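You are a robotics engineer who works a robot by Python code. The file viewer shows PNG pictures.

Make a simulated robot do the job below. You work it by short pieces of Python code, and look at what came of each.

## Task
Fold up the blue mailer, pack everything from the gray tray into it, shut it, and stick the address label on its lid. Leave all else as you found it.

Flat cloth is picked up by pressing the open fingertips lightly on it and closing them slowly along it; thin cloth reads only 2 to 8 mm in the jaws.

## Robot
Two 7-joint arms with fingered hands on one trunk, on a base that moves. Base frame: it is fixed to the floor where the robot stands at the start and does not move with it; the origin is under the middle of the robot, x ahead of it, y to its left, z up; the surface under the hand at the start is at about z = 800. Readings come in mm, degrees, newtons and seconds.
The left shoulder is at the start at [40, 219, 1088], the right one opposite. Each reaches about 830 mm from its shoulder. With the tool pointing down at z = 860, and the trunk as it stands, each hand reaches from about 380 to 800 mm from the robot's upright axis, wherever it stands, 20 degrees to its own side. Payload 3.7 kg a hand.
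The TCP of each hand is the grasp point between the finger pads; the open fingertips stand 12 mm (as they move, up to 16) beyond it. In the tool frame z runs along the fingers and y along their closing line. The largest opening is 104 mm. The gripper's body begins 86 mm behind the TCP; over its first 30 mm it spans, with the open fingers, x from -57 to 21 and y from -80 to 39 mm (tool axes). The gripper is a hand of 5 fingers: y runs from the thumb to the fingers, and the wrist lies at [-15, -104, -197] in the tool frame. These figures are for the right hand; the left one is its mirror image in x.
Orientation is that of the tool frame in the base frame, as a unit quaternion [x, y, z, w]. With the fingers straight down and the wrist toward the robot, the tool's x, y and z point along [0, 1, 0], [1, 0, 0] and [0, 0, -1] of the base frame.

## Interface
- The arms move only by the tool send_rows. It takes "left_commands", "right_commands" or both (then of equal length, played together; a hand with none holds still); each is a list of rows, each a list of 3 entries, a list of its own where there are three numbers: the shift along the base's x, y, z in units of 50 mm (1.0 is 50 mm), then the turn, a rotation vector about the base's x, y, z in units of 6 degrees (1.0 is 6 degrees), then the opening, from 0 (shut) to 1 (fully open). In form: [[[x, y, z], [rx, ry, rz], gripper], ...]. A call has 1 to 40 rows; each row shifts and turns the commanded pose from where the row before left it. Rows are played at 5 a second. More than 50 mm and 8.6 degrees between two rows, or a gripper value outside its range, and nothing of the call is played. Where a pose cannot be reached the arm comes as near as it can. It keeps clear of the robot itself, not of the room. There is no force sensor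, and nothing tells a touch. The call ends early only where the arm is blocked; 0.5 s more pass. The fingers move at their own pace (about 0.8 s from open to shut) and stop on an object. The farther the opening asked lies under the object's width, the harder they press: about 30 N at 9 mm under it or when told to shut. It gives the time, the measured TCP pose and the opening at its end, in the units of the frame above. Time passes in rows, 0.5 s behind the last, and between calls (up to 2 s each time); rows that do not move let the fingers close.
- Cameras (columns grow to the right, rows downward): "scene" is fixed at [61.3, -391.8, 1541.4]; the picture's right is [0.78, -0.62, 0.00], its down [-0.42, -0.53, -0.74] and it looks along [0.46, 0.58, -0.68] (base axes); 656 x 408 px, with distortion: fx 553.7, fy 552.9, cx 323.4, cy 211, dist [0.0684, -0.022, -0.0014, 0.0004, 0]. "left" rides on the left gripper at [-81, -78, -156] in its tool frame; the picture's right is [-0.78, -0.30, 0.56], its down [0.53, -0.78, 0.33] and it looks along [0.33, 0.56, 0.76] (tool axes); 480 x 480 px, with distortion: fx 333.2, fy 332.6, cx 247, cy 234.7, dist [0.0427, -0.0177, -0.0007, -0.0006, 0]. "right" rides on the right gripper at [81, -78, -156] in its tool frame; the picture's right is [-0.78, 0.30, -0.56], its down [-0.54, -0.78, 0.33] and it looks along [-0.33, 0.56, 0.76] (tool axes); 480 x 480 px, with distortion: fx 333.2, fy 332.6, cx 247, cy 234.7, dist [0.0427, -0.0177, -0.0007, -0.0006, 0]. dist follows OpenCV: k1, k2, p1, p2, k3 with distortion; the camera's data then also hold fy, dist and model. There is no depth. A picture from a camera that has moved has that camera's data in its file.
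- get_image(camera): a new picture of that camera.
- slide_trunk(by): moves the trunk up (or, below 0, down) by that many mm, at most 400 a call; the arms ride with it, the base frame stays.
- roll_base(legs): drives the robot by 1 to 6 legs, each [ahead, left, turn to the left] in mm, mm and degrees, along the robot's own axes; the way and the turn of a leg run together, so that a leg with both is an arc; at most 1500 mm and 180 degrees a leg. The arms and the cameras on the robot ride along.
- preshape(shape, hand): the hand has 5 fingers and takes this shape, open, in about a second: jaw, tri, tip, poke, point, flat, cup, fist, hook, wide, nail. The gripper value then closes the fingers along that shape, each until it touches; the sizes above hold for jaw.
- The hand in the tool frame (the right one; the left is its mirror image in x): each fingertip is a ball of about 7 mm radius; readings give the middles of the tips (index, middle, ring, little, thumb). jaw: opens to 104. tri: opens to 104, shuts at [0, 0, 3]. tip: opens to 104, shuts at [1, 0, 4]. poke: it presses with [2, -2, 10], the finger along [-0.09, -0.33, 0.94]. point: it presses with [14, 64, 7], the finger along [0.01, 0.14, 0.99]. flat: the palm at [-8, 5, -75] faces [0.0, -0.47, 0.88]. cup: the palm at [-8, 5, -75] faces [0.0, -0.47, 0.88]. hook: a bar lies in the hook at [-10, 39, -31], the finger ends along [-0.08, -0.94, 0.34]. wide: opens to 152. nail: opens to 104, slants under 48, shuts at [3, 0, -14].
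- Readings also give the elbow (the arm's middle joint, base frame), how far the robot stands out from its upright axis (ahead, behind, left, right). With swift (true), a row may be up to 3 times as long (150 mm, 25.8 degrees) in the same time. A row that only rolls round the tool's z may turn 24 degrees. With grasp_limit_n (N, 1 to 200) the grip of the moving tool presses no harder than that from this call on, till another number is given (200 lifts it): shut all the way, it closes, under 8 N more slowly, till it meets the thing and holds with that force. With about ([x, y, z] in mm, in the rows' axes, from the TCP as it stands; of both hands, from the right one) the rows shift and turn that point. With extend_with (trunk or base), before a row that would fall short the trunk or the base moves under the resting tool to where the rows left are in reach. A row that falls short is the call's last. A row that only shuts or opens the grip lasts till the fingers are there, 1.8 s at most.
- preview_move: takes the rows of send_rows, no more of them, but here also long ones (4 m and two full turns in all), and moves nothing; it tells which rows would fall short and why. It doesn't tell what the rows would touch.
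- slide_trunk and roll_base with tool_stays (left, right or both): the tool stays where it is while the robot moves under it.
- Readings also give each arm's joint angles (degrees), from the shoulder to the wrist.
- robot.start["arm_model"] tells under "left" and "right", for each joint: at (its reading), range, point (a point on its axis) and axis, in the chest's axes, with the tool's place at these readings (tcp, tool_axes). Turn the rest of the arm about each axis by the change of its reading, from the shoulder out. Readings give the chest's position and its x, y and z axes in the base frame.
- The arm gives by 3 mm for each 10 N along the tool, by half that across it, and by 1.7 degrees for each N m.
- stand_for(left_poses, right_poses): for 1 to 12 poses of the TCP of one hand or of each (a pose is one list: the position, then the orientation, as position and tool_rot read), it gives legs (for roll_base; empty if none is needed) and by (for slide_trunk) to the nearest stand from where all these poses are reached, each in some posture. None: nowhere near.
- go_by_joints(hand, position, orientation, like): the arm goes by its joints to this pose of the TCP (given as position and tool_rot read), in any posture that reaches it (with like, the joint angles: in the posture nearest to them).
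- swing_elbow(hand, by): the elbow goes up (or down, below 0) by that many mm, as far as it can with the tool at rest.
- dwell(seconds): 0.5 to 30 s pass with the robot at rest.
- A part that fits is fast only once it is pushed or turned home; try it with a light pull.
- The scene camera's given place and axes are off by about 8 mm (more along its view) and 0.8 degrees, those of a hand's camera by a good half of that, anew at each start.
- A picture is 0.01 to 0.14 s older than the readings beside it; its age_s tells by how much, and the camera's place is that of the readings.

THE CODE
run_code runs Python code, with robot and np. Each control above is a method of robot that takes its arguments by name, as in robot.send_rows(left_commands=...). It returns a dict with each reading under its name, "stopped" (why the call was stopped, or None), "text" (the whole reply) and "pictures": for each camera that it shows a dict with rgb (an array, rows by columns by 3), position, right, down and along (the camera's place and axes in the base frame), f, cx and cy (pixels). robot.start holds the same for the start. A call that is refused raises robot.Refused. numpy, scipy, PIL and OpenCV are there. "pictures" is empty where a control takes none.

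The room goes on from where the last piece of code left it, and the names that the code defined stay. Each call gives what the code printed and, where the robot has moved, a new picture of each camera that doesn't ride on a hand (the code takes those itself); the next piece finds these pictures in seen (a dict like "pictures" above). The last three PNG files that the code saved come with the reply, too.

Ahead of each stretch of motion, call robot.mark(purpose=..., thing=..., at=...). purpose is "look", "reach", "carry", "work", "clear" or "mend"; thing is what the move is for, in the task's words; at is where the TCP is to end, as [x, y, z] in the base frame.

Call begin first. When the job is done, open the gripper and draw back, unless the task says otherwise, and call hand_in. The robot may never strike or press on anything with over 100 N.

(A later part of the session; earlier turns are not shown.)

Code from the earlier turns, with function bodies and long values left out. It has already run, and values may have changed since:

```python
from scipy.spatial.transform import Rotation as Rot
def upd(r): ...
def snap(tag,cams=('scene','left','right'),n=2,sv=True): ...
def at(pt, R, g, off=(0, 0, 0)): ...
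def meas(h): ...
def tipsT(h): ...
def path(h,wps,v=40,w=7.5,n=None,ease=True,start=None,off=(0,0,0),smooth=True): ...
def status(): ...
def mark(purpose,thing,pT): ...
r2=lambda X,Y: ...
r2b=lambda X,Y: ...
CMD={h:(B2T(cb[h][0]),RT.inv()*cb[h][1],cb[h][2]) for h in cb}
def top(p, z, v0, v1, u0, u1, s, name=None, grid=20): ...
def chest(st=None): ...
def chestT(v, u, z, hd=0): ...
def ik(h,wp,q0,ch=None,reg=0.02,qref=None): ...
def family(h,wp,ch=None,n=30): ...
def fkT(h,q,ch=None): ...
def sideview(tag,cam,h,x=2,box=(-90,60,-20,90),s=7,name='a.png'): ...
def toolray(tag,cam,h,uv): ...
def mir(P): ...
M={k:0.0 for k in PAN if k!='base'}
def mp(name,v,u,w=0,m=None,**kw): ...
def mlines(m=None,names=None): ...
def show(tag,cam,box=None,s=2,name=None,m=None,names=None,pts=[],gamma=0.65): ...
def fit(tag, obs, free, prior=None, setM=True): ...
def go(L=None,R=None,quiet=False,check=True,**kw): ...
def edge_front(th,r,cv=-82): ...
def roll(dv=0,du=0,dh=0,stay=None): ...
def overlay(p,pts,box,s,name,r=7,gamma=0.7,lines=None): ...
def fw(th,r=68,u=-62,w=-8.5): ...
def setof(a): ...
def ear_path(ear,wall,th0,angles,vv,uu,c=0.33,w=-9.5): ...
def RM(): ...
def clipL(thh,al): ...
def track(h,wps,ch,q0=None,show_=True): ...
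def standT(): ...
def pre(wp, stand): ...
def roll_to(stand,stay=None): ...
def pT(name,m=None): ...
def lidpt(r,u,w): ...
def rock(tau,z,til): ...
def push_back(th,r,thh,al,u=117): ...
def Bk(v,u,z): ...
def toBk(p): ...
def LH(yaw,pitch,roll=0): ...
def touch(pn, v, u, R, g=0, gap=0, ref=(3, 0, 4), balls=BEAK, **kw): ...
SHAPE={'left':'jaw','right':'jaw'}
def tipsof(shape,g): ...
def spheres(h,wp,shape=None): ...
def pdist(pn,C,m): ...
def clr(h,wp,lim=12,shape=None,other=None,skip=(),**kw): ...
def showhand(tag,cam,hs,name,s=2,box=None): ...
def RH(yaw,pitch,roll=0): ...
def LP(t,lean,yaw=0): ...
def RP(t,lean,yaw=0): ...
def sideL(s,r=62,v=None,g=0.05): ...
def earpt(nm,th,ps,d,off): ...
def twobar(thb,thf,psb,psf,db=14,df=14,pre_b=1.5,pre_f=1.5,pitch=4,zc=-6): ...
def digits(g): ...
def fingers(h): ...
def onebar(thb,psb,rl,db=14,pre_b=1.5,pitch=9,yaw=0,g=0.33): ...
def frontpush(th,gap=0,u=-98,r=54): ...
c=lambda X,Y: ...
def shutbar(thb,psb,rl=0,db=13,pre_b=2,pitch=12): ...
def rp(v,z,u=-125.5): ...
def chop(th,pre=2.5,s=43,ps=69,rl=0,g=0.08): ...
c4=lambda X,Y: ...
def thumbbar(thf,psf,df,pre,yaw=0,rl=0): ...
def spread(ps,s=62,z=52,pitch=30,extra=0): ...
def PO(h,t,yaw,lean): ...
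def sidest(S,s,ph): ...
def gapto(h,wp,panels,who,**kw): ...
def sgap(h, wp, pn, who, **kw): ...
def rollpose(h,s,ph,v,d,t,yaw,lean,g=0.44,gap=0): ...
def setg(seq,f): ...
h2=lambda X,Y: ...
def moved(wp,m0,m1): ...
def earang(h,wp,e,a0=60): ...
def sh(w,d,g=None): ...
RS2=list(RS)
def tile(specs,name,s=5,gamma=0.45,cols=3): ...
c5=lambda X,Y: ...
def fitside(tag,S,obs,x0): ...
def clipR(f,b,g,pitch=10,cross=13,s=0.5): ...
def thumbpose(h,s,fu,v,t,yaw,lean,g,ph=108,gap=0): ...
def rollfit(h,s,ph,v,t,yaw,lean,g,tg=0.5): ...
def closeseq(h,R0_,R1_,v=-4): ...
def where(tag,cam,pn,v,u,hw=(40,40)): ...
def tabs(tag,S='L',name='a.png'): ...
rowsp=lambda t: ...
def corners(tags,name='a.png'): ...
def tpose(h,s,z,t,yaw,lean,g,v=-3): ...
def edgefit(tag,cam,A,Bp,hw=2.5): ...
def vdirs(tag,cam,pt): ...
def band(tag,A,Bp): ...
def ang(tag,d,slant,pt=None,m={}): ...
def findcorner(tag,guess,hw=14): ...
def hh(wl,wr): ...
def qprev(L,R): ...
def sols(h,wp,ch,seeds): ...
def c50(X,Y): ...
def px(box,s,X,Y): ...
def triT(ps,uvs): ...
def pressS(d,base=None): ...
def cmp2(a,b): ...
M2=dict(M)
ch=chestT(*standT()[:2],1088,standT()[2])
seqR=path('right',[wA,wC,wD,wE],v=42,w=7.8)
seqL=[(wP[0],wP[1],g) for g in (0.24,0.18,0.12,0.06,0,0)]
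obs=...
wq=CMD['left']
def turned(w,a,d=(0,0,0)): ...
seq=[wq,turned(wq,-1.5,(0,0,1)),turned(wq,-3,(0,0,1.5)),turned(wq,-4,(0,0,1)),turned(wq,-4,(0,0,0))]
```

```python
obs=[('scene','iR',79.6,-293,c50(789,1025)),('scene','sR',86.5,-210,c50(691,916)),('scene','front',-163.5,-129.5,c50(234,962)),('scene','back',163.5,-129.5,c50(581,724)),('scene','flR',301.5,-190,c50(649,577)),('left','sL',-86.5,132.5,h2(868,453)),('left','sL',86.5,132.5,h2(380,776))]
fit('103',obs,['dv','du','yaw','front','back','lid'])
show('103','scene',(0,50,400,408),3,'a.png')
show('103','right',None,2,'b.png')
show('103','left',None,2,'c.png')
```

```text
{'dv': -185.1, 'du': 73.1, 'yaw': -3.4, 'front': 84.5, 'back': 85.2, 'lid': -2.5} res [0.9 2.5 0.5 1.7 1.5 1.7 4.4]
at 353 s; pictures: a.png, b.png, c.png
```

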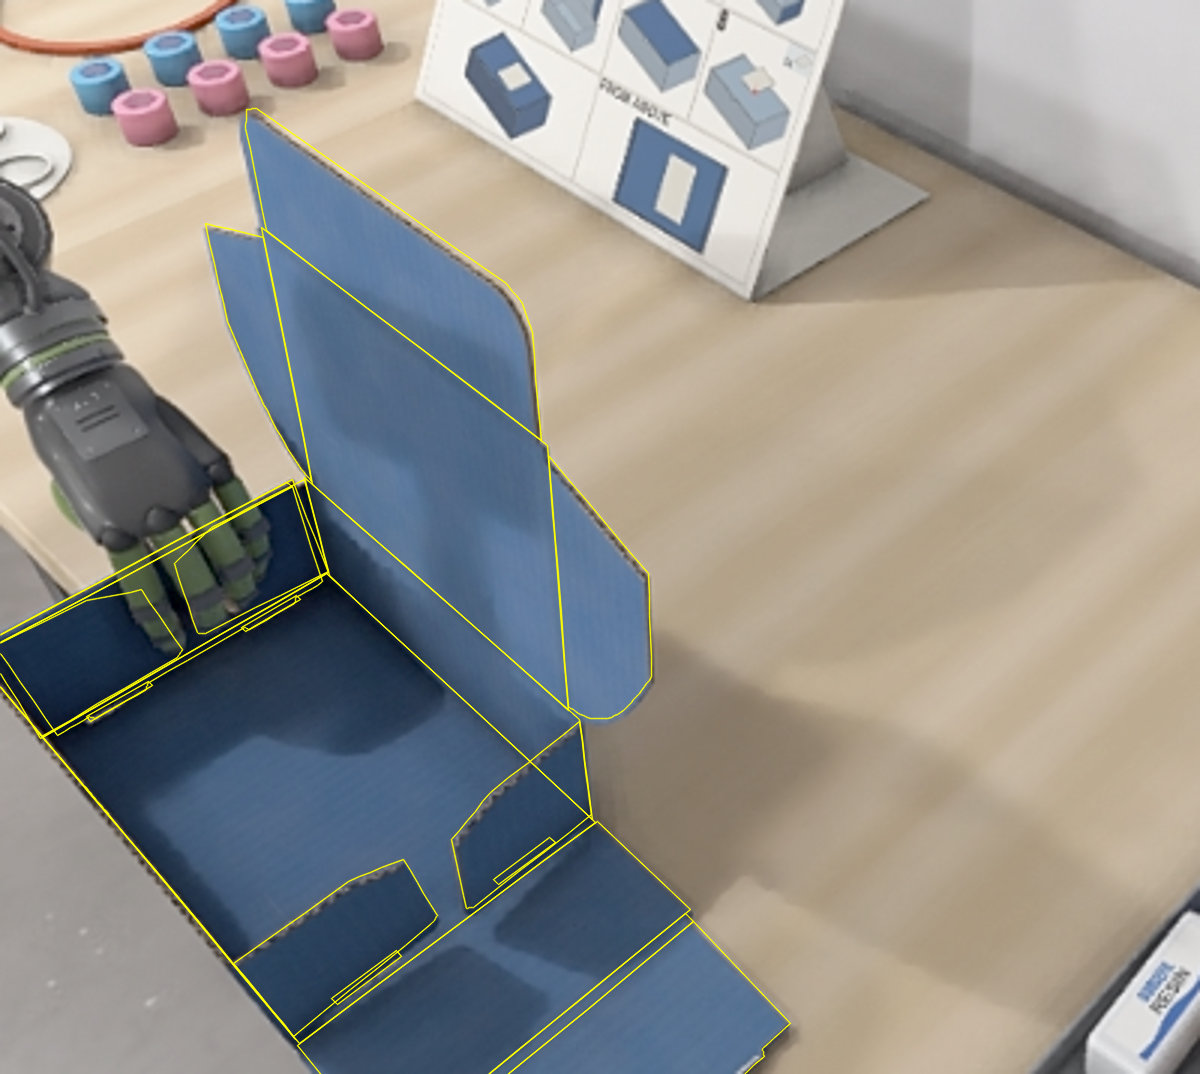

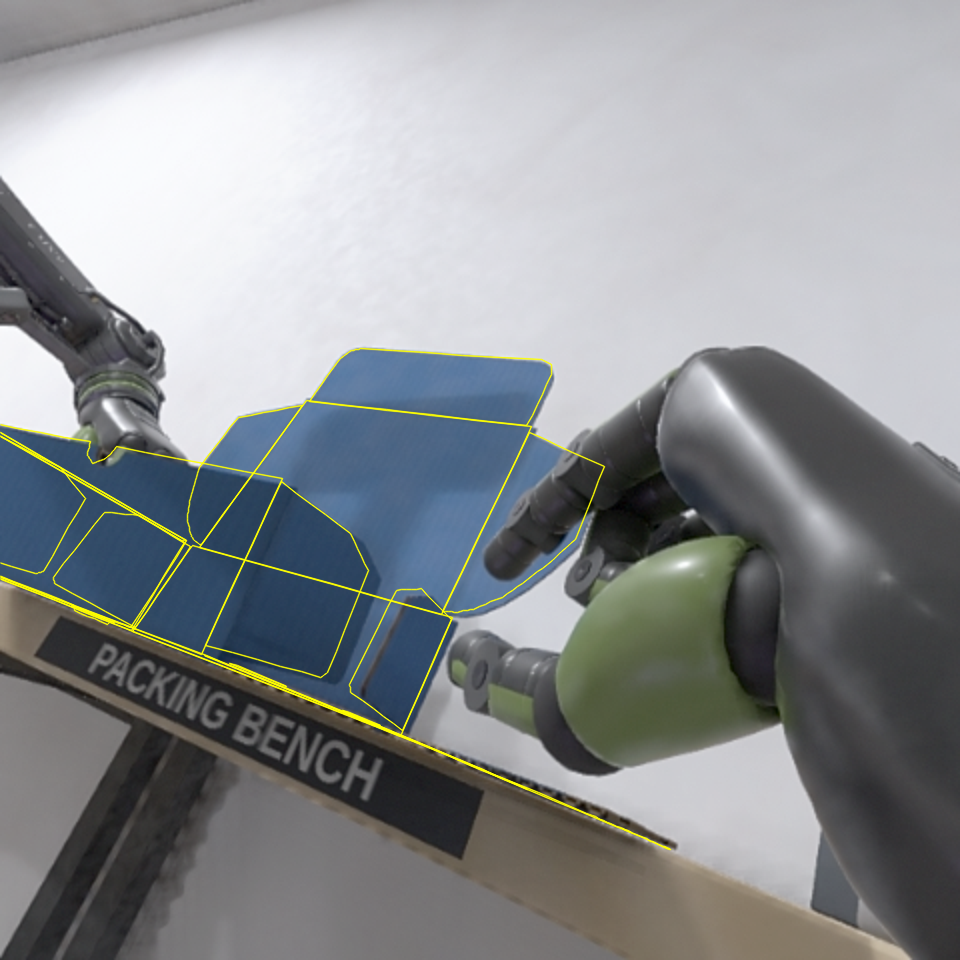

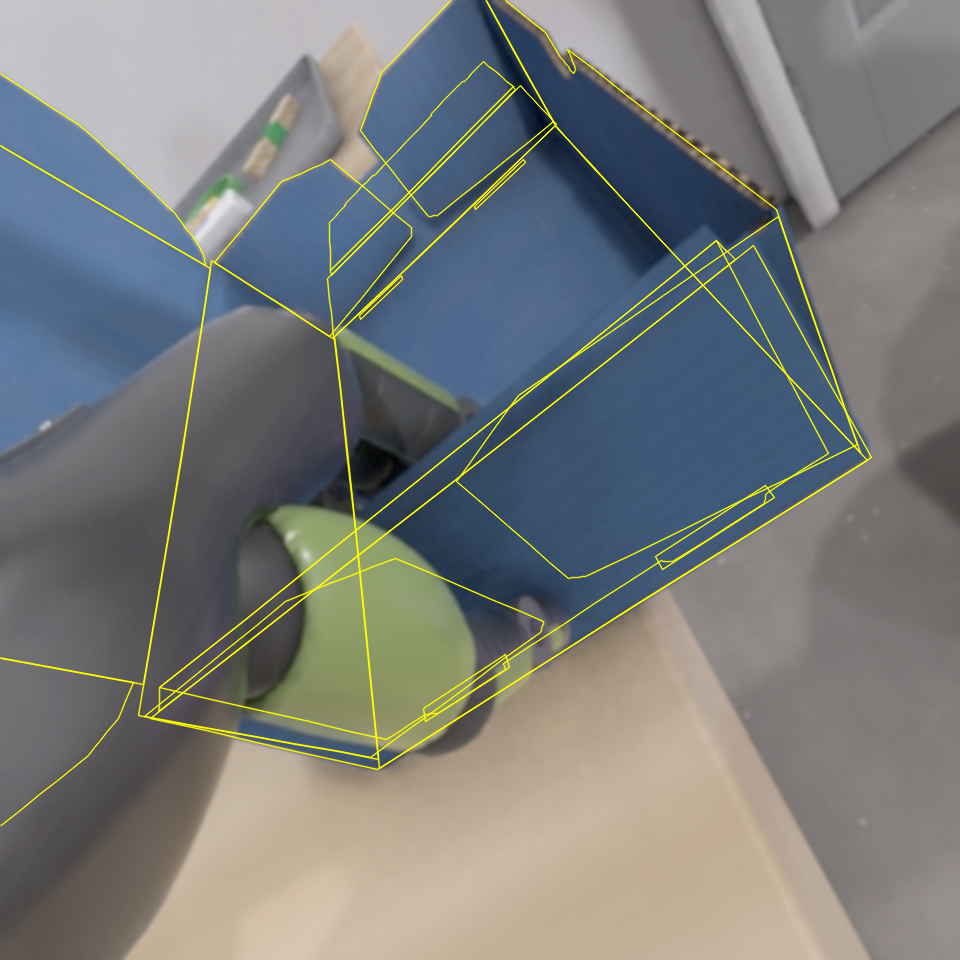

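```python
M.update(eBR=81,eFR=88,sR=0,tR=0,iR=0)
Rh=PO('left',1,0,6); wH=(Bk(12,30,12),Rh,0.5)
print('hold',np.round([toBk(wH[0]+Rh.apply(t*[-1,1,1])) for t in tipsof('jaw',0.5)],1).tolist(),clr('left',wH,20))
wq=CMD['left']
l1=(Bk(5,128.5,45),wq[1],0.26); l2=(Bk(6,126,88),wq[1],0.3); l3=(Bk(9,92,106),PO('left',6,0,3),0.42); l4=(Bk(11,45,80),PO('left',2,0,5),0.5); l5=(Bk(12,30,30),Rh,0.5)
seqL=[(wq[0],wq[1],0.22),(wq[0]+[0,0,3],wq[1],0.26)]
seqL+=path('left',[l1,l2,l3,l4,l5,sh(wH,(0,0,-5))],v=32,start=seqL[-1])
for w in seqL: print(np.round(toBk(w[0])),round(w[2],2),clr('left',w,12))
W=[rollpose('right',*r) for r in RS2]
w0=W[0][0]; print(np.round(w0[0]))
e1=(np.array([-335,-180,-15.]),w0[1],0.44); e2=(np.array([-315,-176,-48.]),w0[1],0.44); e3=sh(w0,(-6,0,-24))
old=SHAPE['right']; SHAPE['right']='jaw'
seqR=path('right',[e1,e2,e3],v=30,start=(CMD['right'][0],CMD['right'][1],0.9))
for w in seqR: print(np.round(w[0]),round(w[2],2),clr('right',w,20))
for w,st in W: print(np.round(w[0]),clr('right',w,10,other=wH,**st))
SHAPE['right']=old
allR=seqR+path('right',[w for w,_ in W],v=22,w=6,start=seqR[-1])
print(len(allR),qprev(None,allR),qprev(seqL,None))
```

```text
hold [[6.3, -3.1, 8.5], [23.3, -3.1, 9.7], [39.3, -4.0, 15.5], [52.6, -3.2, 32.4], [12.3, 64.0, 8.9]] base:idx6 -1, BENCH:idx6 1
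[  4. 126.  32.] 0.22 eFL:idx6 8, eBL:th6 7, sL:th6 4, tL:idx2 11, iL:idx2 10
[  4. 126.  34.] 0.26 eFL:idx4 9, eBL:th6 9, sL:th6 6, iL:idx3 11
[  5. 128.  47.] 0.26 eFL:idx6 8, eBL:th6 12, sL:th6 8, tL:idx4 11, iL:idx4 10
[  6. 127.  74.] 0.29 sL:th6 8
[  7. 119.  96.] 0.34 sL:th6 8, tL:th6 8
[  9.  89. 106.] 0.43 
[10. 60. 94.] 0.47 
[11. 41. 74.] 0.5 
[12. 32. 45.] 0.5 
[12. 30. 20.] 0.5 base:idx6 8, BENCH:idx6 10
[12. 30.  7.] 0.5 base:idx6 -6, BENCH:idx6 -4
[-276. -163.  -23.]
[-329. -184.   34.] 0.82 
[-334. -183.   13.] 0.66 
[-335. -180.  -10.] 0.48 
[-328. -178.  -35.] 0.44 iR:lit6 16
[-312. -175.  -48.] 0.44 iR:lit6 10
[-293. -168.  -48.] 0.44 iR:ring4 4
[-282. -163.  -47.] 0.44 tR:idx6 16, iR:ring3 0
[-276. -163.  -23.] tR:idx6 10, iR:mid4 -1
[-269. -162.   20.] iR:idx5 -1
[-248. -151.   65.] iR:idx6 -2
[-214. -110.  101.] iR:idx6 -2
[-194.  -62.  104.] iR:idx6 -2
[-191.  -48.   91.] eBR:th6 -0, sR:th6 3, tR:th6 6, iR:idx6 -3
[-193.  -42.   78.] eFR:th6 8, eBR:th6 1, sR:th6 1, tR:th5 10, iR:idx6 -3
[-196.  -40.   67.] eFR:th6 3, eBR:th6 7, sR:th6 2, iR:idx6 -2
[-198.  -38.   49.] eFR:th6 1, sR:th6 1, tR:th2 4, iR:idx6 -1
[-199.  -39.   35.] eFR:th2 1, sR:th2 -1, tR:th2 0, iR:idx6 -1
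27 ok ok
at 353 s; pictures: scene
```

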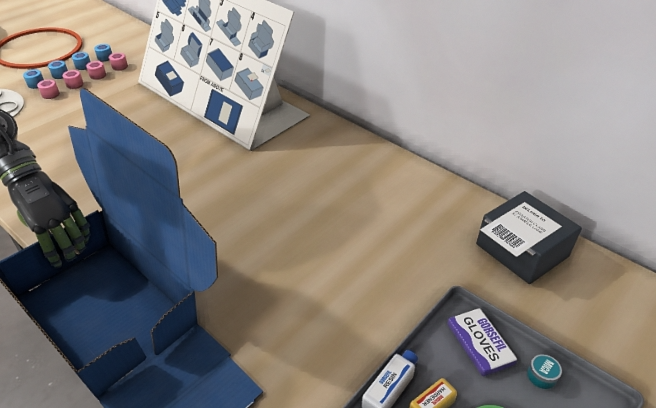

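```python
for w,st in W[3:]: print(st,clr('left',wH,30,skip=('base','BENCH'),**st))
RS3=[(9,0,-70,14,82,40,0),(30,0,-64,22,76,37,0)]+RS2[2:]
W=[rollpose('right',*r) for r in RS3]; w0=W[0][0]
mark('reach','right side panel of the mailer',w0[0])
r=upd(robot.preshape(shape='jaw',hand='right')); SHAPE['right']='jaw'; CMD['right']=(CMD['right'][0],CMD['right'][1],1.0)
e1=(np.array([-338,-180,-18.]),w0[1],0.44); e2=(np.array([-318,-176,-53.]),w0[1],0.44); e3=sh(w0,(-3,0,-28))
seqR=path('right',[e1,e2,e3],v=30,n=len(seqL))
for w in seqR: print(np.round(w[0]),round(w[2],2),clr('right',w,15))
```

```text
{'sR': 70, 'tR': 12.0, 'iR': 12.0} back:lit6 27, BENCH:idx6 1
{'sR': 88, 'tR': 21.0, 'iR': 21.0} back:lit6 27, BENCH:idx6 1
{'sR': 90, 'tR': 34.0, 'iR': 34.0} back:lit6 27, BENCH:idx6 1
{'sR': 90, 'tR': 46.0, 'iR': 46.0} back:lit6 27, BENCH:idx6 1
{'sR': 90, 'tR': 56.0, 'iR': 56.0} back:lit6 27, BENCH:idx6 1
{'sR': 90, 'tR': 66.0, 'iR': 66.0} back:lit6 27, BENCH:idx6 1
{'sR': 90, 'tR': 71.5, 'iR': 71.5} back:lit6 27, BENCH:idx6 1
[-329. -185.   38.] 0.94 
[-334. -184.   24.] 0.82 
[-337. -182.    8.] 0.68 
[-338. -181.   -7.] 0.55 
[-338. -180.  -22.] 0.44 
[-332. -178.  -39.] 0.44 
[-321. -177.  -52.] 0.44 
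[-310. -174.  -53.] 0.44 iR:lit6 14
[-296. -170.  -53.] 0.44 iR:ring4 10
[-281. -166.  -53.] 0.44 iR:ring3 5
[-273. -163.  -52.] 0.44 iR:ring2 4
at 354 s; pictures: scene
```

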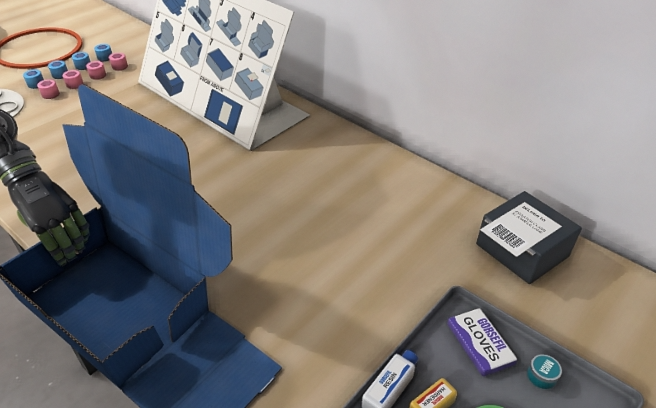

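```python
snap('104',sv=False); status()
show('104','scene',(0,50,400,408),3,'a.png')
show('104','left',None,2,'c.png')
```

```text
t 353.6 stopped None base [-353.3, 118.7, 11.7] chest z 1090.3
left T [-173.4  199.8   32. ] dev [0.1 1.  0.5] rot [ 0.3 -0.2  0.1] w 5.2 q [95, 44, -115, 73, -28, 61, 88]
    idx [-178.6  189.6   30.9] mid [-165.1  189.4   30.4] thumb [-171.4  207.9   28.7] tool [-4.0, 10.3, 3.0] [0.9, -8.8, 1.7]
right T [-324.7 -186.4   43.2] dev [ 0.3 -1.4 -1.8] rot [-0.  -0.2 -0.1] w 92.6 q [-21, 17, 17, 105, 142, -64, -102]
    idx [-316.9 -174.9  100.4] mid [-304.6 -184.9   95. ] thumb [-333.7 -192.3  -14.8] tool [4.4, 58.6, 3.0] [0.0, -59.0, 0.7]
at 354 s; pictures: a.png, c.png
```

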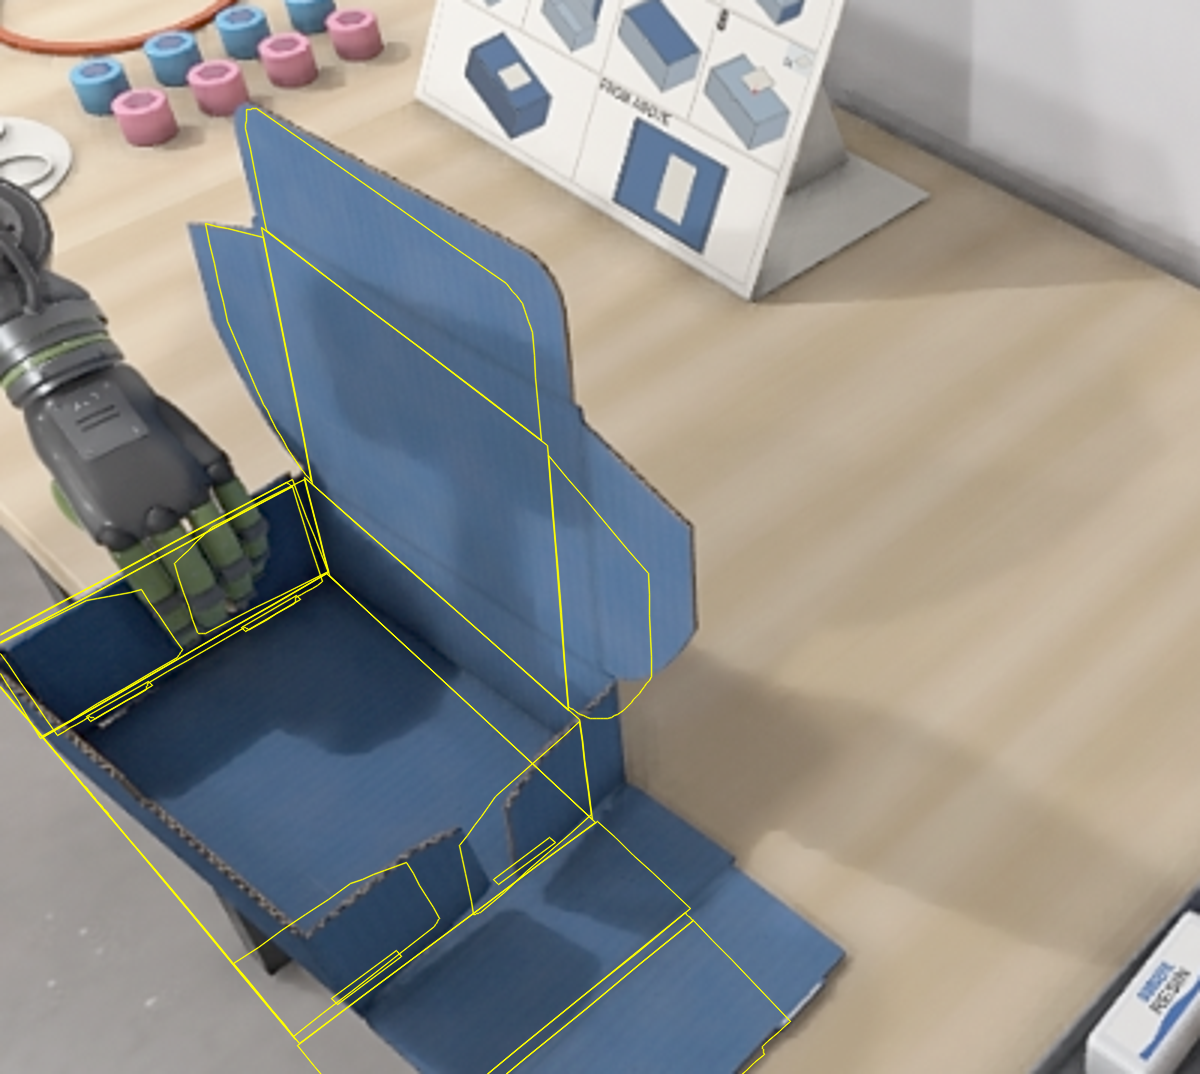

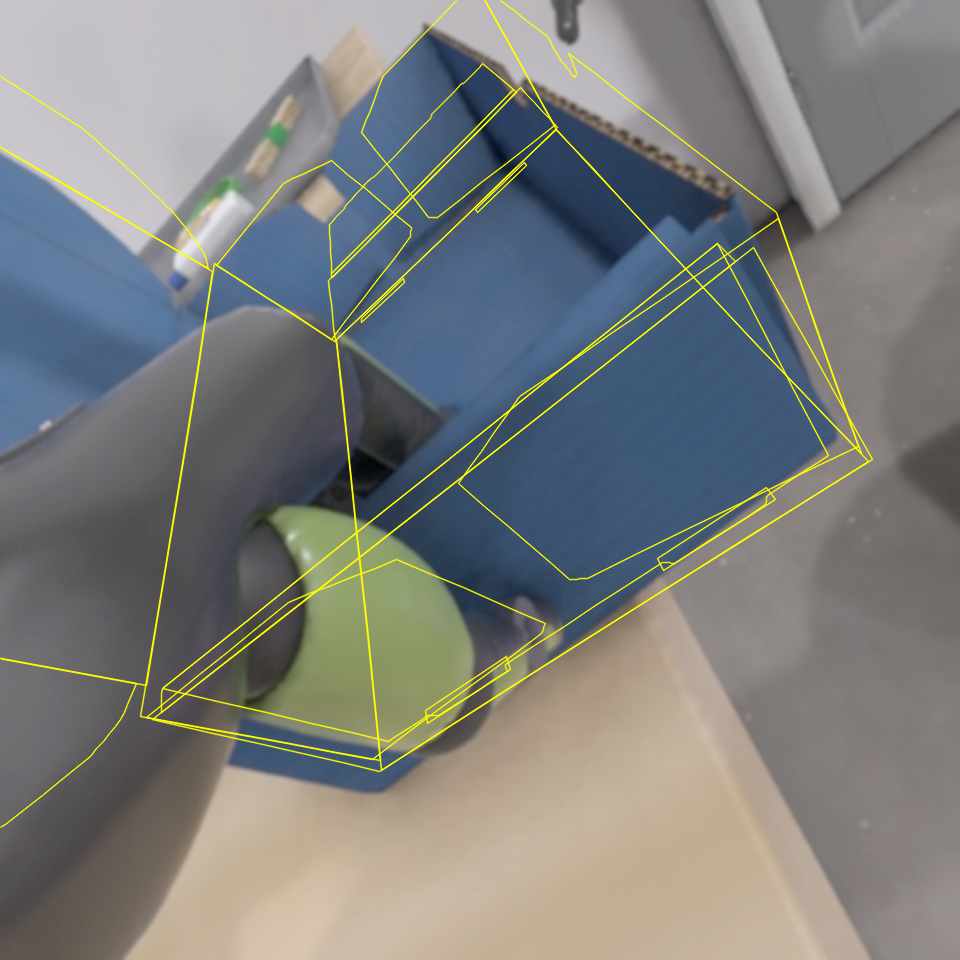

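```python
wq=CMD['left']
mark('mend','mailer, back out over the bench edge',wq[0]+[-5,0,0])
seq=[turned(wq,-1.2,(-2,0,0)),turned(wq,-2.5,(-4,0,0)),turned(wq,-3,(-5,0,0)),turned(wq,-3,(-5,0,0))]
seq+=[(seq[-1][0],seq[-1][1],0.28)]
go(seq,None)
snap('105',sv=False)
show('105','scene',(0,50,400,408),3,'a.png')
show('105','left',None,2,'c.png')
```

```text
t 356.2 stopped None base [-353.3, 118.7, 11.7] chest z 1090.3
left T [-177.5  200.4   32. ] dev [1.  1.6 0.5] rot [0.3 0.  0.5] w 31.7 q [95, 43, -115, 72, -28, 64, 86]
    idx [-187.9  175.4   33.1] mid [-171.1  176.4   32.6] thumb [-173.8  218.1   26.9] tool [-6.0, 26.2, 3.7] [0.6, -18.7, 1.7]
right T [-324.7 -186.4   43.2] dev [ 0.3 -1.4 -1.8] rot [ 0.  -0.1 -0.1] w 101.4 q [-21, 17, 17, 105, 142, -64, -102]
    idx [-318.5 -173.2  100.6] mid [-304.6 -183.9   99.9] thumb [-332.2 -191.3  -15.5] tool [6.8, 58.7, 3.3] [-0.6, -59.3, 2.5]
at 356 s; pictures: scene, a.png, c.png
```

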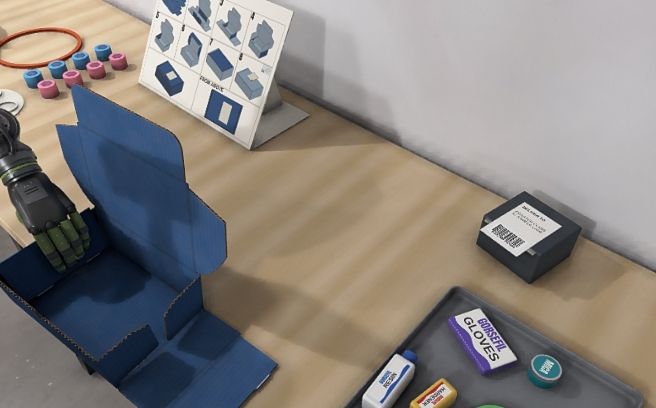

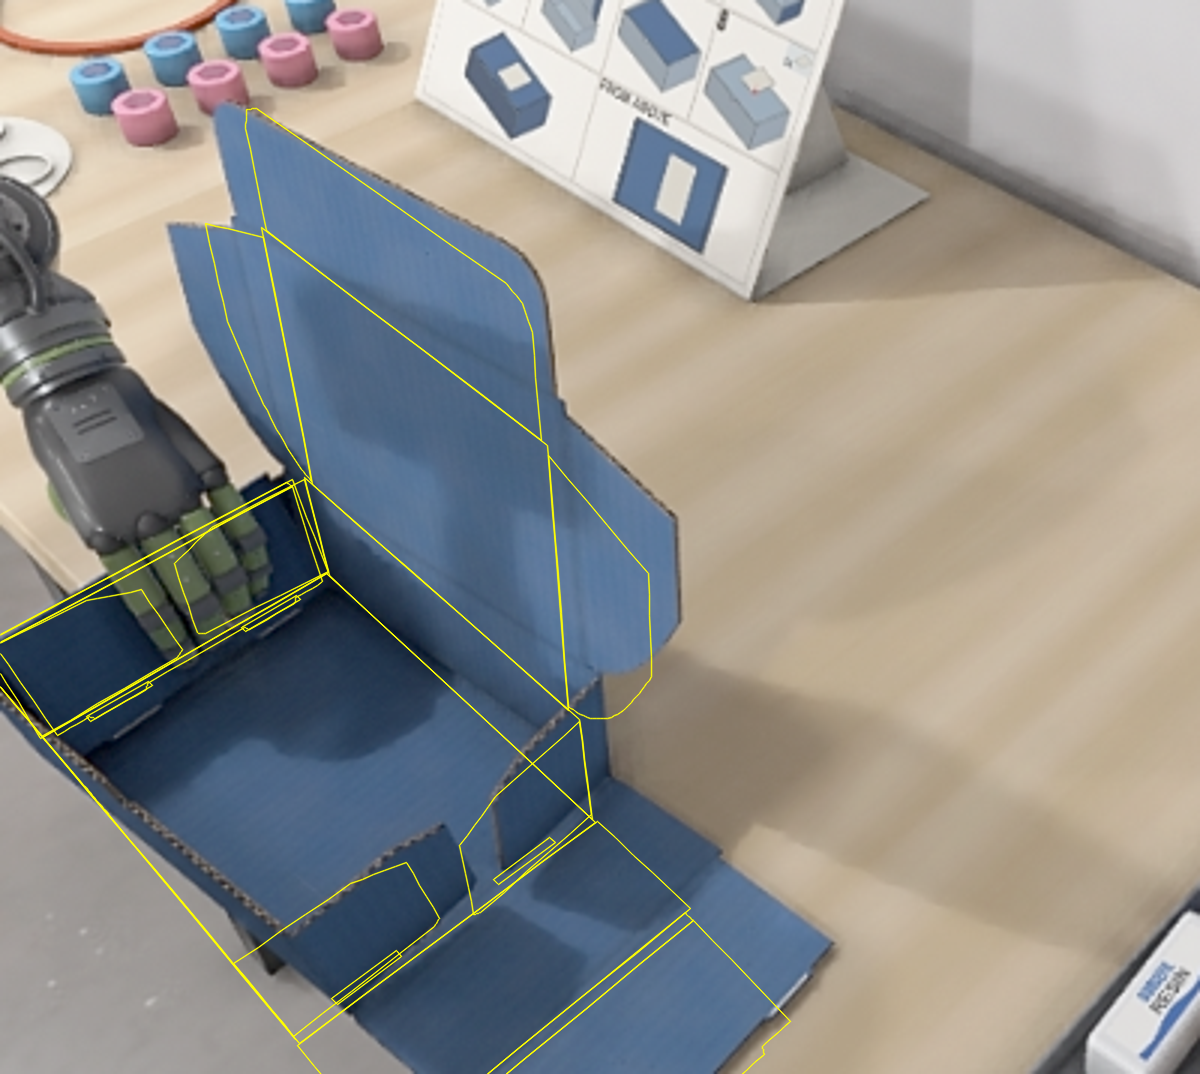

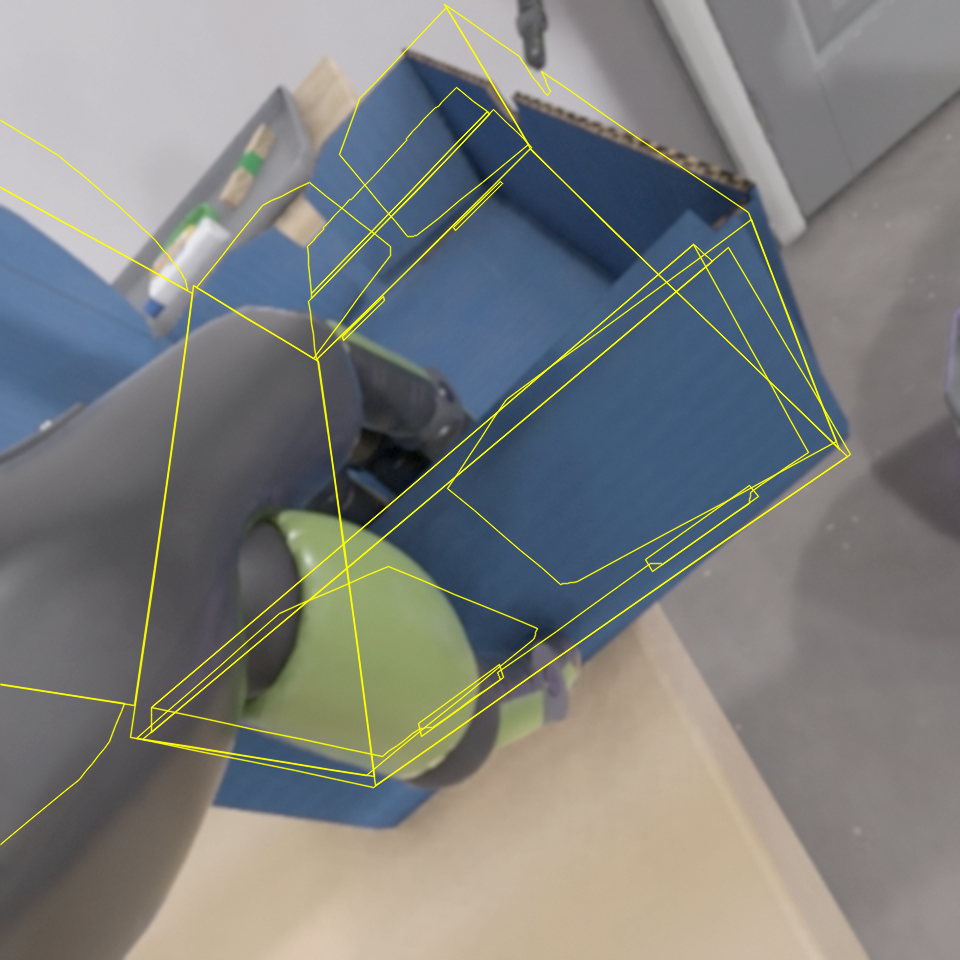

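```python
obs=[('scene','iR',79.6,-293,c50(834,942)),('scene','sR',86.5,-210,c50(721,850)),('scene','front',-163.5,-129.5,c50(290,937)),('scene','back',163.5,-129.5,c50(600,674)),('scene','flR',301.5,-190,c50(677,517)),('left','sL',-86.5,132.5,h2(850,428)),('left','sL',86.5,132.5,h2(397,827))]
fit('105',obs,['dv','du','yaw','front','back','lid'])
print('left in blank',np.round(toBk(meas('left')[0]),1),np.round([toBk(p) for p in tipsT('left')],1).tolist())
def overh(m): 
    p=mp('iR',-83,-235,0,m,sR=0,tR=0,iR=0); return -206+0.054*p[1]-p[0]
print('overhang',overh(M))
M0=dict(M)
for yaw in(-7,-9,-11):
    m=dict(M0); m.update(yaw=yaw,dv=-125+130*np.sin(np.radians(yaw)),du=205-130*np.cos(np.radians(yaw))); M.update(m)
    p=Bk(-60,127,0); print(yaw,round(m['dv']),round(m['du']),'overhang',round(overh(m)),'press pt inside',round(p[0]+206-0.054*p[1]))
    W=[rollpose('right',*r) for r in RS2]; w0=W[0][0]
    e1=(w0[0]+[-62,-15,5.],w0[1],0.44); e2=(w0[0]+[-45,-12,-30.],w0[1],0.44); e3=sh(w0,(-3,0,-28))
    s=path('right',[e1,e2,e3],v=30); s2=s+path('right',[w for w,_ in W],v=22,w=6,start=s[-1])
    print('  ',qprev(None,s2),clr('right',e3,15),'|',clr('right',w0,15,**W[0][1]))
M.update(M0)
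```

```text
{'dv': -174.6, 'du': 78.0, 'yaw': 3.3, 'front': 82.1, 'back': 84.3, 'lid': -1.1} res [0.9 1.3 1.3 0.5 1.1 0.7 2.6]
left in blank [  4.2 122.4  32. ] [[-7.6, 98.0, 33.1], [9.3, 98.0, 32.6], [26.2, 96.9, 34.5], [41.3, 94.1, 48.0], [8.9, 139.9, 26.9]]
overhang 29.07875226072457
-7 -141 76 overhang 38 press pt inside 10
   ok iR:ring3 4, BENCH:lit6 4 | tR:idx6 10, iR:mid4 -0, BENCH:ring6 4
-9 -145 77 overhang 50 press pt inside 10
   ok iR:ring3 4 | tR:idx6 10, iR:mid4 0
-11 -150 77 overhang 63 press pt inside 10
   ok iR:ring3 4 | tR:idx6 10, iR:mid4 -0
at 356 s; pictures: scene
```

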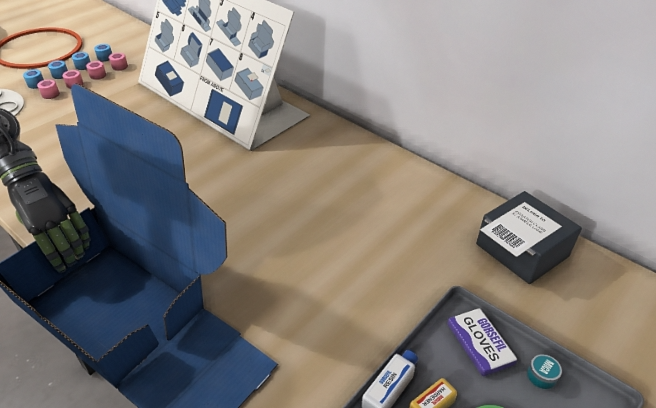

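```python
M3=dict(M0); M3.update(yaw=-9.5,dv=-127+130*np.sin(np.radians(-9.5)),du=203-130*np.cos(np.radians(9.5)))
wq=CMD['left']; p0=Bk(4.5,127.5,31); M.update(M3); p1=Bk(4.5,128.8,31); R1=PO('left',11,-3,1); M.update(M0)
print(np.round(np.degrees((R1*wq[1].inv()).as_rotvec()),1))
seq=[(wq[0]+(p0-wq[0])*f,wq[1],g) for f,g in [(0.25,0.2),(0.5,0.13),(0.8,0.06),(1,0),(1,0)]]
seq+=path('left',[(p1,R1,0.)],v=9,start=seq[-1])
mark('mend','mailer, left side back onto the bench',p1)
print(len(seq)); go(seq,None,grasp_limit_n=14)
M.update(M3)
snap('106',sv=False)
show('106','scene',(0,50,400,408),3,'a.png')
show('106','left',None,2,'c.png')
```

```text
[-0.   0.  -2.4]
13
t 359.3 stopped None base [-353.3, 118.7, 11.7] chest z 1090.3
left T [-122.7  201.3   32.2] dev [0.  0.2 1.2] rot [0.  0.3 0.1] w 13.3 q [90, 31, -112, 47, -26, 78, 79]
    idx [-132.1  188.5   31.5] mid [-115.1  187.    32. ] thumb [-121.2  207.8   30.2] tool [-6.4, 14.1, 3.4] [0.1, -7.0, 0.7]
right T [-324.4 -186.6   43.1] dev [ 0.6 -1.6 -1.9] rot [ 0.  -0.1  0. ] w 101.4 q [-21, 17, 17, 105, 142, -64, -102]
    idx [-318.2 -173.4  100.5] mid [-304.4 -184.1   99.8] thumb [-332.  -191.6  -15.6] tool [6.8, 58.7, 3.3] [-0.6, -59.3, 2.5]
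at 359 s; pictures: scene, a.png, c.png
```

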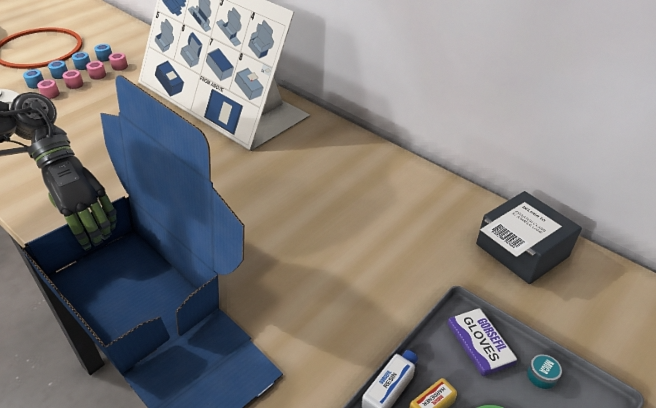

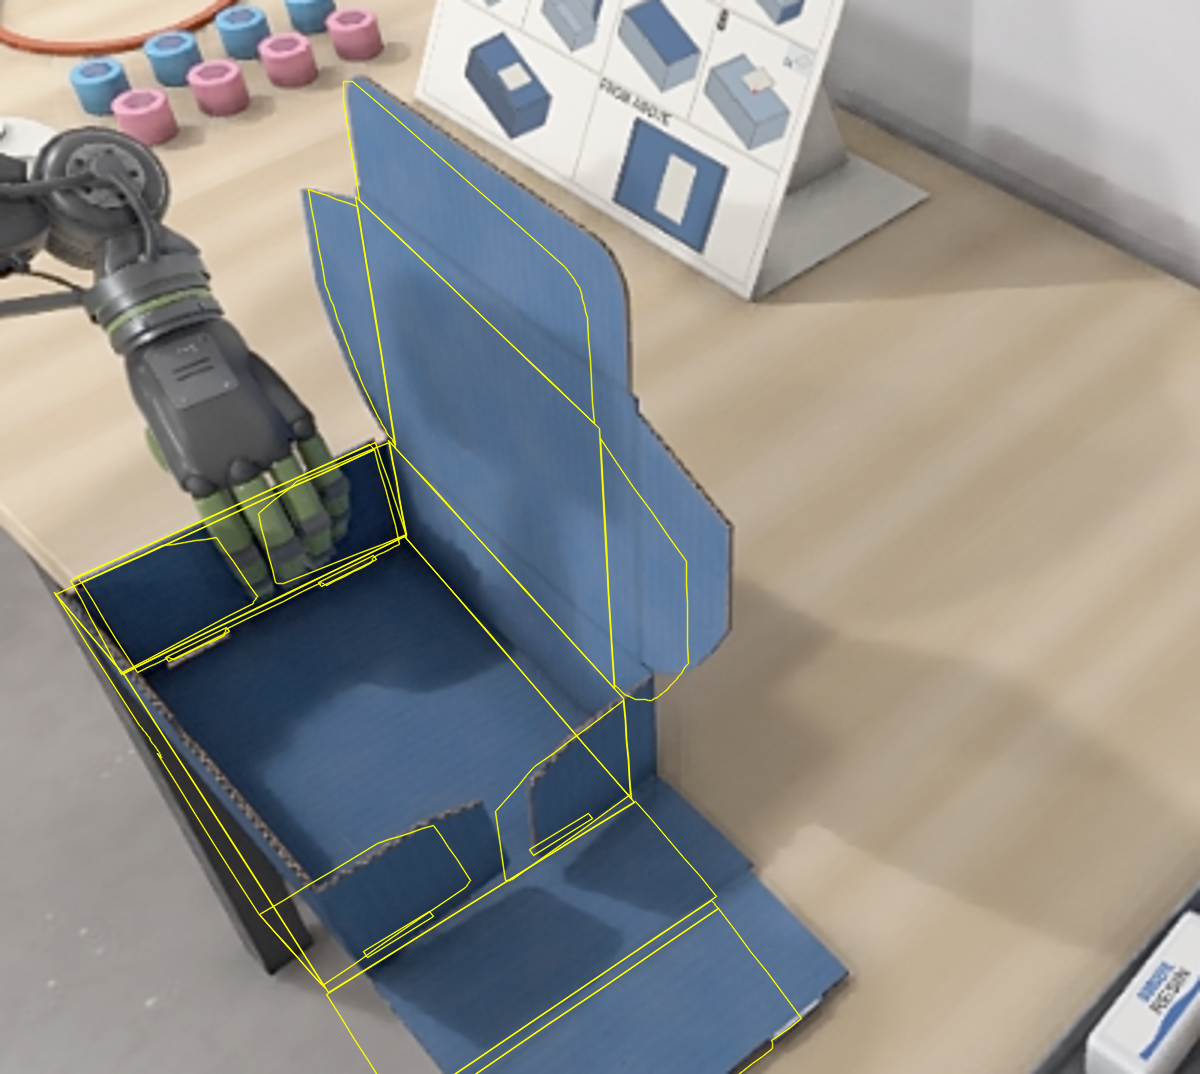

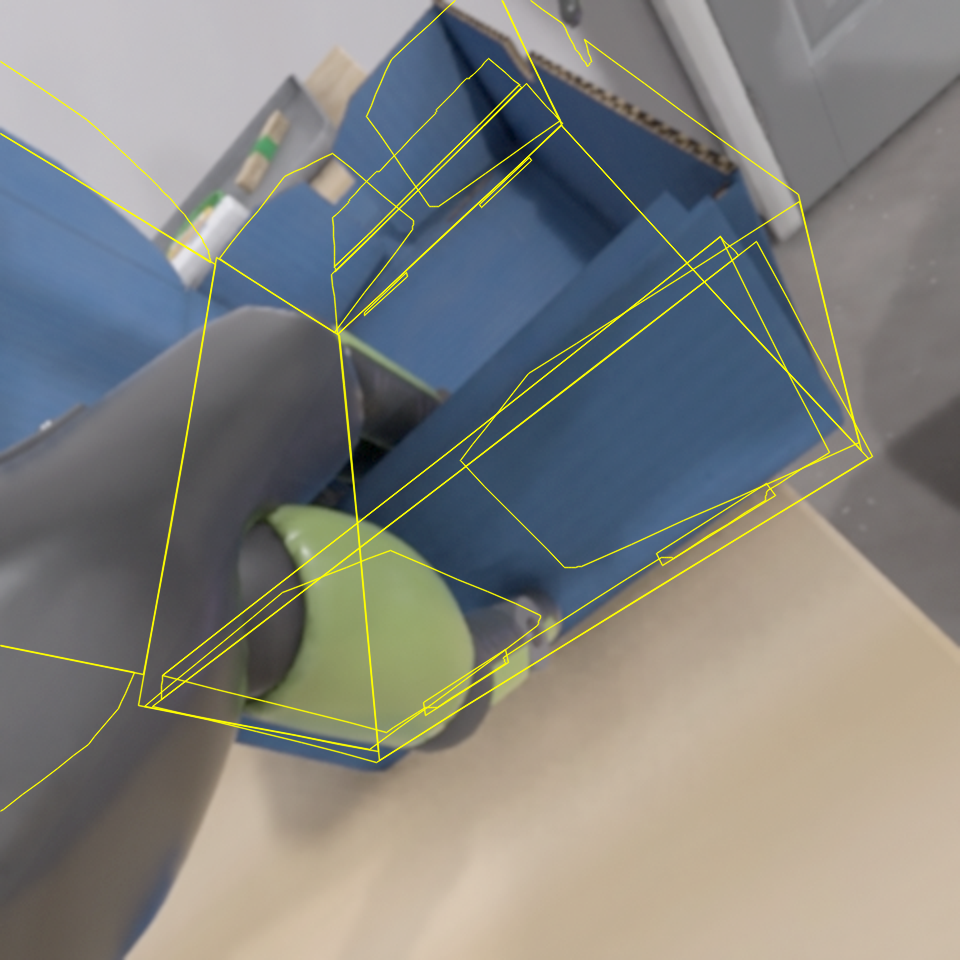

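```python
obs=[('scene','iR',79.6,-293,c50(850,972)),('scene','sR',86.5,-210,c50(751,865)),('scene','front',-163.5,-129.5,c50(317,889)),('scene','back',163.5,-129.5,c50(653,673)),('scene','flR',301.5,-190,c50(732,523)),('left','sL',-86.5,132.5,h2(845,420)),('left','sL',86.5,132.5,h2(382,772)),('left','sL',-86.5,210,h2(712,198))]
fit('106',obs,['dv','du','yaw','front','back','lid','sL'])
print('overhang',overh(M)); print('left in blank',np.round(toBk(meas('left')[0]),1))
p=Bk(-60,127,0); print('press pt inside',round(p[0]+206-0.054*p[1]))
show('106','right',None,2,'b.png')
tile([where('106','scene','iL',45,295,(25,25)),where('106','scene','iL',-45,295,(25,25)),where('106','left','tL',-83,213,(25,25))],'c.png',9,gamma=0.4)
```

```text
{'dv': -139.7, 'du': 69.9, 'yaw': -4.8, 'front': 85.3, 'back': 83.2, 'lid': -1.5, 'sL': 95.0} res [0.6 1.7 2.6 0.1 0.3 2.8 2.1 0.1]
overhang 27.474693951508357
left in blank [  6.  132.3  32.2]
press pt inside 6
at 359 s; pictures: b.png, c.png
```

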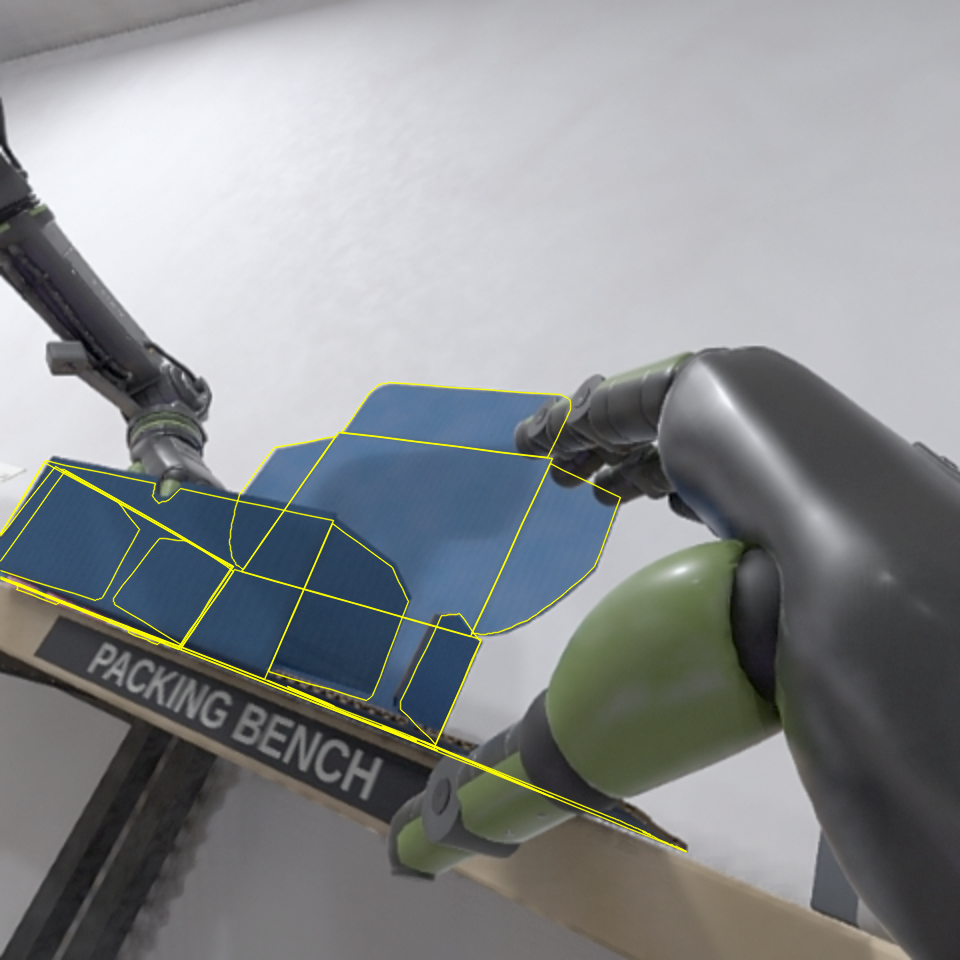

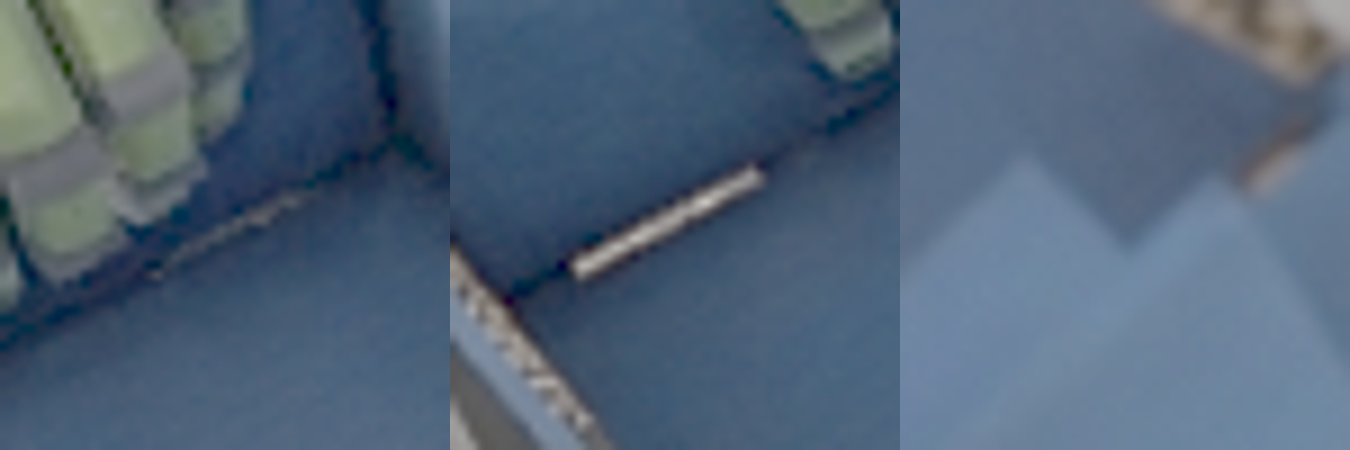

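```python
M.update(sL=92)
M0=dict(M); Rr=CMD['right'][1]; print(np.round(Rr.as_matrix(),2))
pe=mp('iR',-75,-245,0); wg=(pe+[0,0,1.5],Rr,0.3)
print(np.round(pe),clr('right',wg,15),'|',clr('right',(wg[0],Rr,0.05),15))
piv=meas('left')[0]
def aboutL(m,a):
    m=dict(m); Rz=Rot.from_euler('z',a,degrees=True); c0=np.array([m['dv'],m['du'],0]); p=np.r_[piv[:2],0]; c1=p+Rz.apply(c0-p); m.update(dv=c1[0],du=c1[1],yaw=m['yaw']+a); return m
M4=aboutL(M0,-3.8); print({k:round(float(M4[k]),1) for k in('dv','du','yaw')},overh(M4))
M.update(M4)
t=tipsof('jaw',0.16); refJ=(t[0]+t[4])/2
for yaw in(3,-6,-9):
  for pit in(56,62):
    R=RH(yaw,pit,0); w=at(Bk(-53,127,93),R,0.16,refJ)
    print(yaw,pit,np.round([toBk(w[0]+R.apply(t[i])) for i in(0,1,4)],1).tolist(),clr('right',w,14,other=CMD['left']),sols('right',w,ch,[[89,8,-95,92,47,-55,111]]))
M.update(M0)
```

```text
[[-0.78  0.16  0.61]
 [ 0.63  0.11  0.77]
 [ 0.06  0.98 -0.19]]
[-235. -168.    1.] iR:th5 14, BENCH:th6 15 | iR:th6 1, BENCH:ring6 4
{'dv': -148.4, 'du': 71.3, 'yaw': -8.6} 51.45000060588626
3 56 [[-37.1, 128.9, 94.3], [-37.8, 114.9, 84.6], [-68.9, 125.1, 91.7]] eFL:mid6 4, sL:th6 7, tL:mid6 3, iL:mid6 2, HAND:idx4-idx0 6 [([88, 2, -95, 92, 41, -67, 125], 25, [-331, -190, 277])]
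3 62 [[-37.1, 129.1, 94.0], [-37.8, 114.1, 85.8], [-68.9, 124.9, 92.0]] eFL:mid6 5, sL:th6 7, tL:mid6 4, iL:mid6 4, HAND:idx4-idx0 6 [([91, -1, -96, 88, 47, -70, 120], 22, [-332, -173, 293])]
-6 56 [[-37.6, 131.4, 94.3], [-36.1, 117.5, 84.6], [-68.4, 122.6, 91.7]] eFL:mid6 2, sL:mid6 6, tL:mid6 1, iL:mid6 1, HAND:idx4-idx0 4 [([88, 5, -95, 92, 44, -58, 115], 28, [-332, -207, 278])]
-6 62 [[-37.6, 131.5, 94.0], [-36.0, 116.7, 85.8], [-68.4, 122.5, 92.0]] eFL:mid6 3, sL:mid6 7, tL:mid6 2, iL:mid6 2, HAND:idx4-idx0 5 [([91, 2, -96, 89, 49, -62, 111], 25, [-331, -189, 293])]
-9 56 [[-37.8, 132.2, 94.3], [-35.6, 118.4, 84.6], [-68.2, 121.8, 91.7]] eFL:mid6 1, sL:mid6 5, tL:mid6 -0, iL:mid6 -0, HAND:idx4-idx0 4 [([88, 6, -96, 91, 46, -55, 112], 29, [-332, -211, 279])]
-9 62 [[-37.8, 132.3, 94.0], [-35.5, 117.6, 85.8], [-68.2, 121.7, 92.0]] eFL:mid6 3, sL:mid6 6, tL:mid6 1, iL:mid6 1, HAND:mid4-idx0 3 [([91, 3, -96, 88, 51, -60, 108], 26, [-331, -194, 293])]
at 359 s; pictures: none, as the robot has not moved
```

```python
M4=aboutL(M0,-4.6); M4['dv']+=8; print({k:round(float(M4[k]),1) for k in('dv','du','yaw')},overh(M4))
wg=(pe+[-1,0,3],Rr,0.3)
sR=path('right',[sh(wg,(-35,-8,6),0.4),wg],v=30)
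sR+=[(wg[0],Rr,g) for g in(0.17,0.05,0,0)]
wg2=moved((wg[0],Rr,0),M0,M4); wl=CMD['left']; wl2=moved(wl,M0,M4); wl2=(wl2[0],wl[1],0)
nA=len(sR)
sR+=path('right',[wg2],n=5,start=sR[-1]); sL=[wl]*nA+path('left',[wl2],n=5)
sR+=[(wg2[0],wg2[1],0.3)]*2
mark('mend','mailer, right panel out over the bench edge',wg2[0])
print(len(sR),qprev(sL,sR))
go(sL,sR,grasp_limit_n=12)
M.update(M4)
snap('107',sv=False)
show('107','scene',(0,50,400,408),3,'a.png')
show('107','left',None,2,'c.png')
show('107','right',None,2,'b.png')
```

```text
{'dv': -142.2, 'du': 71.7, 'yaw': -9.4} 48.431542407941265
16 ok
t 365.1 stopped None base [-353.3, 118.7, 11.7] chest z 1089.6
left T [-114.   202.3   32. ] dev [0.7 1.2 1. ] rot [0.3 0.2 0.2] w 11.6 q [89, 28, -111, 42, -25, 80, 78]
    idx [-123.6  190.7   32.7] mid [-105.4  189.1   32. ] thumb [-113.7  209.8   28.8] tool [-6.9, 13.3, 1.7] [-1.3, -7.9, 1.7]
right T [-257.8 -158.9    3.2] dev [-0.7 -1.2 -0.8] rot [-0.1 -0.2  0.1] w 31.5 q [-10, 12, 10, 93, 137, -62, -109]
    idx [-255.3 -149.5   23.8] mid [-243.5 -161.3   24.4] thumb [-260.2 -159.3  -19.3] tool [5.7, 21.6, 4.6] [0.3, -22.5, 2.3]
at 365 s; pictures: scene, a.png, c.png, b.png
```

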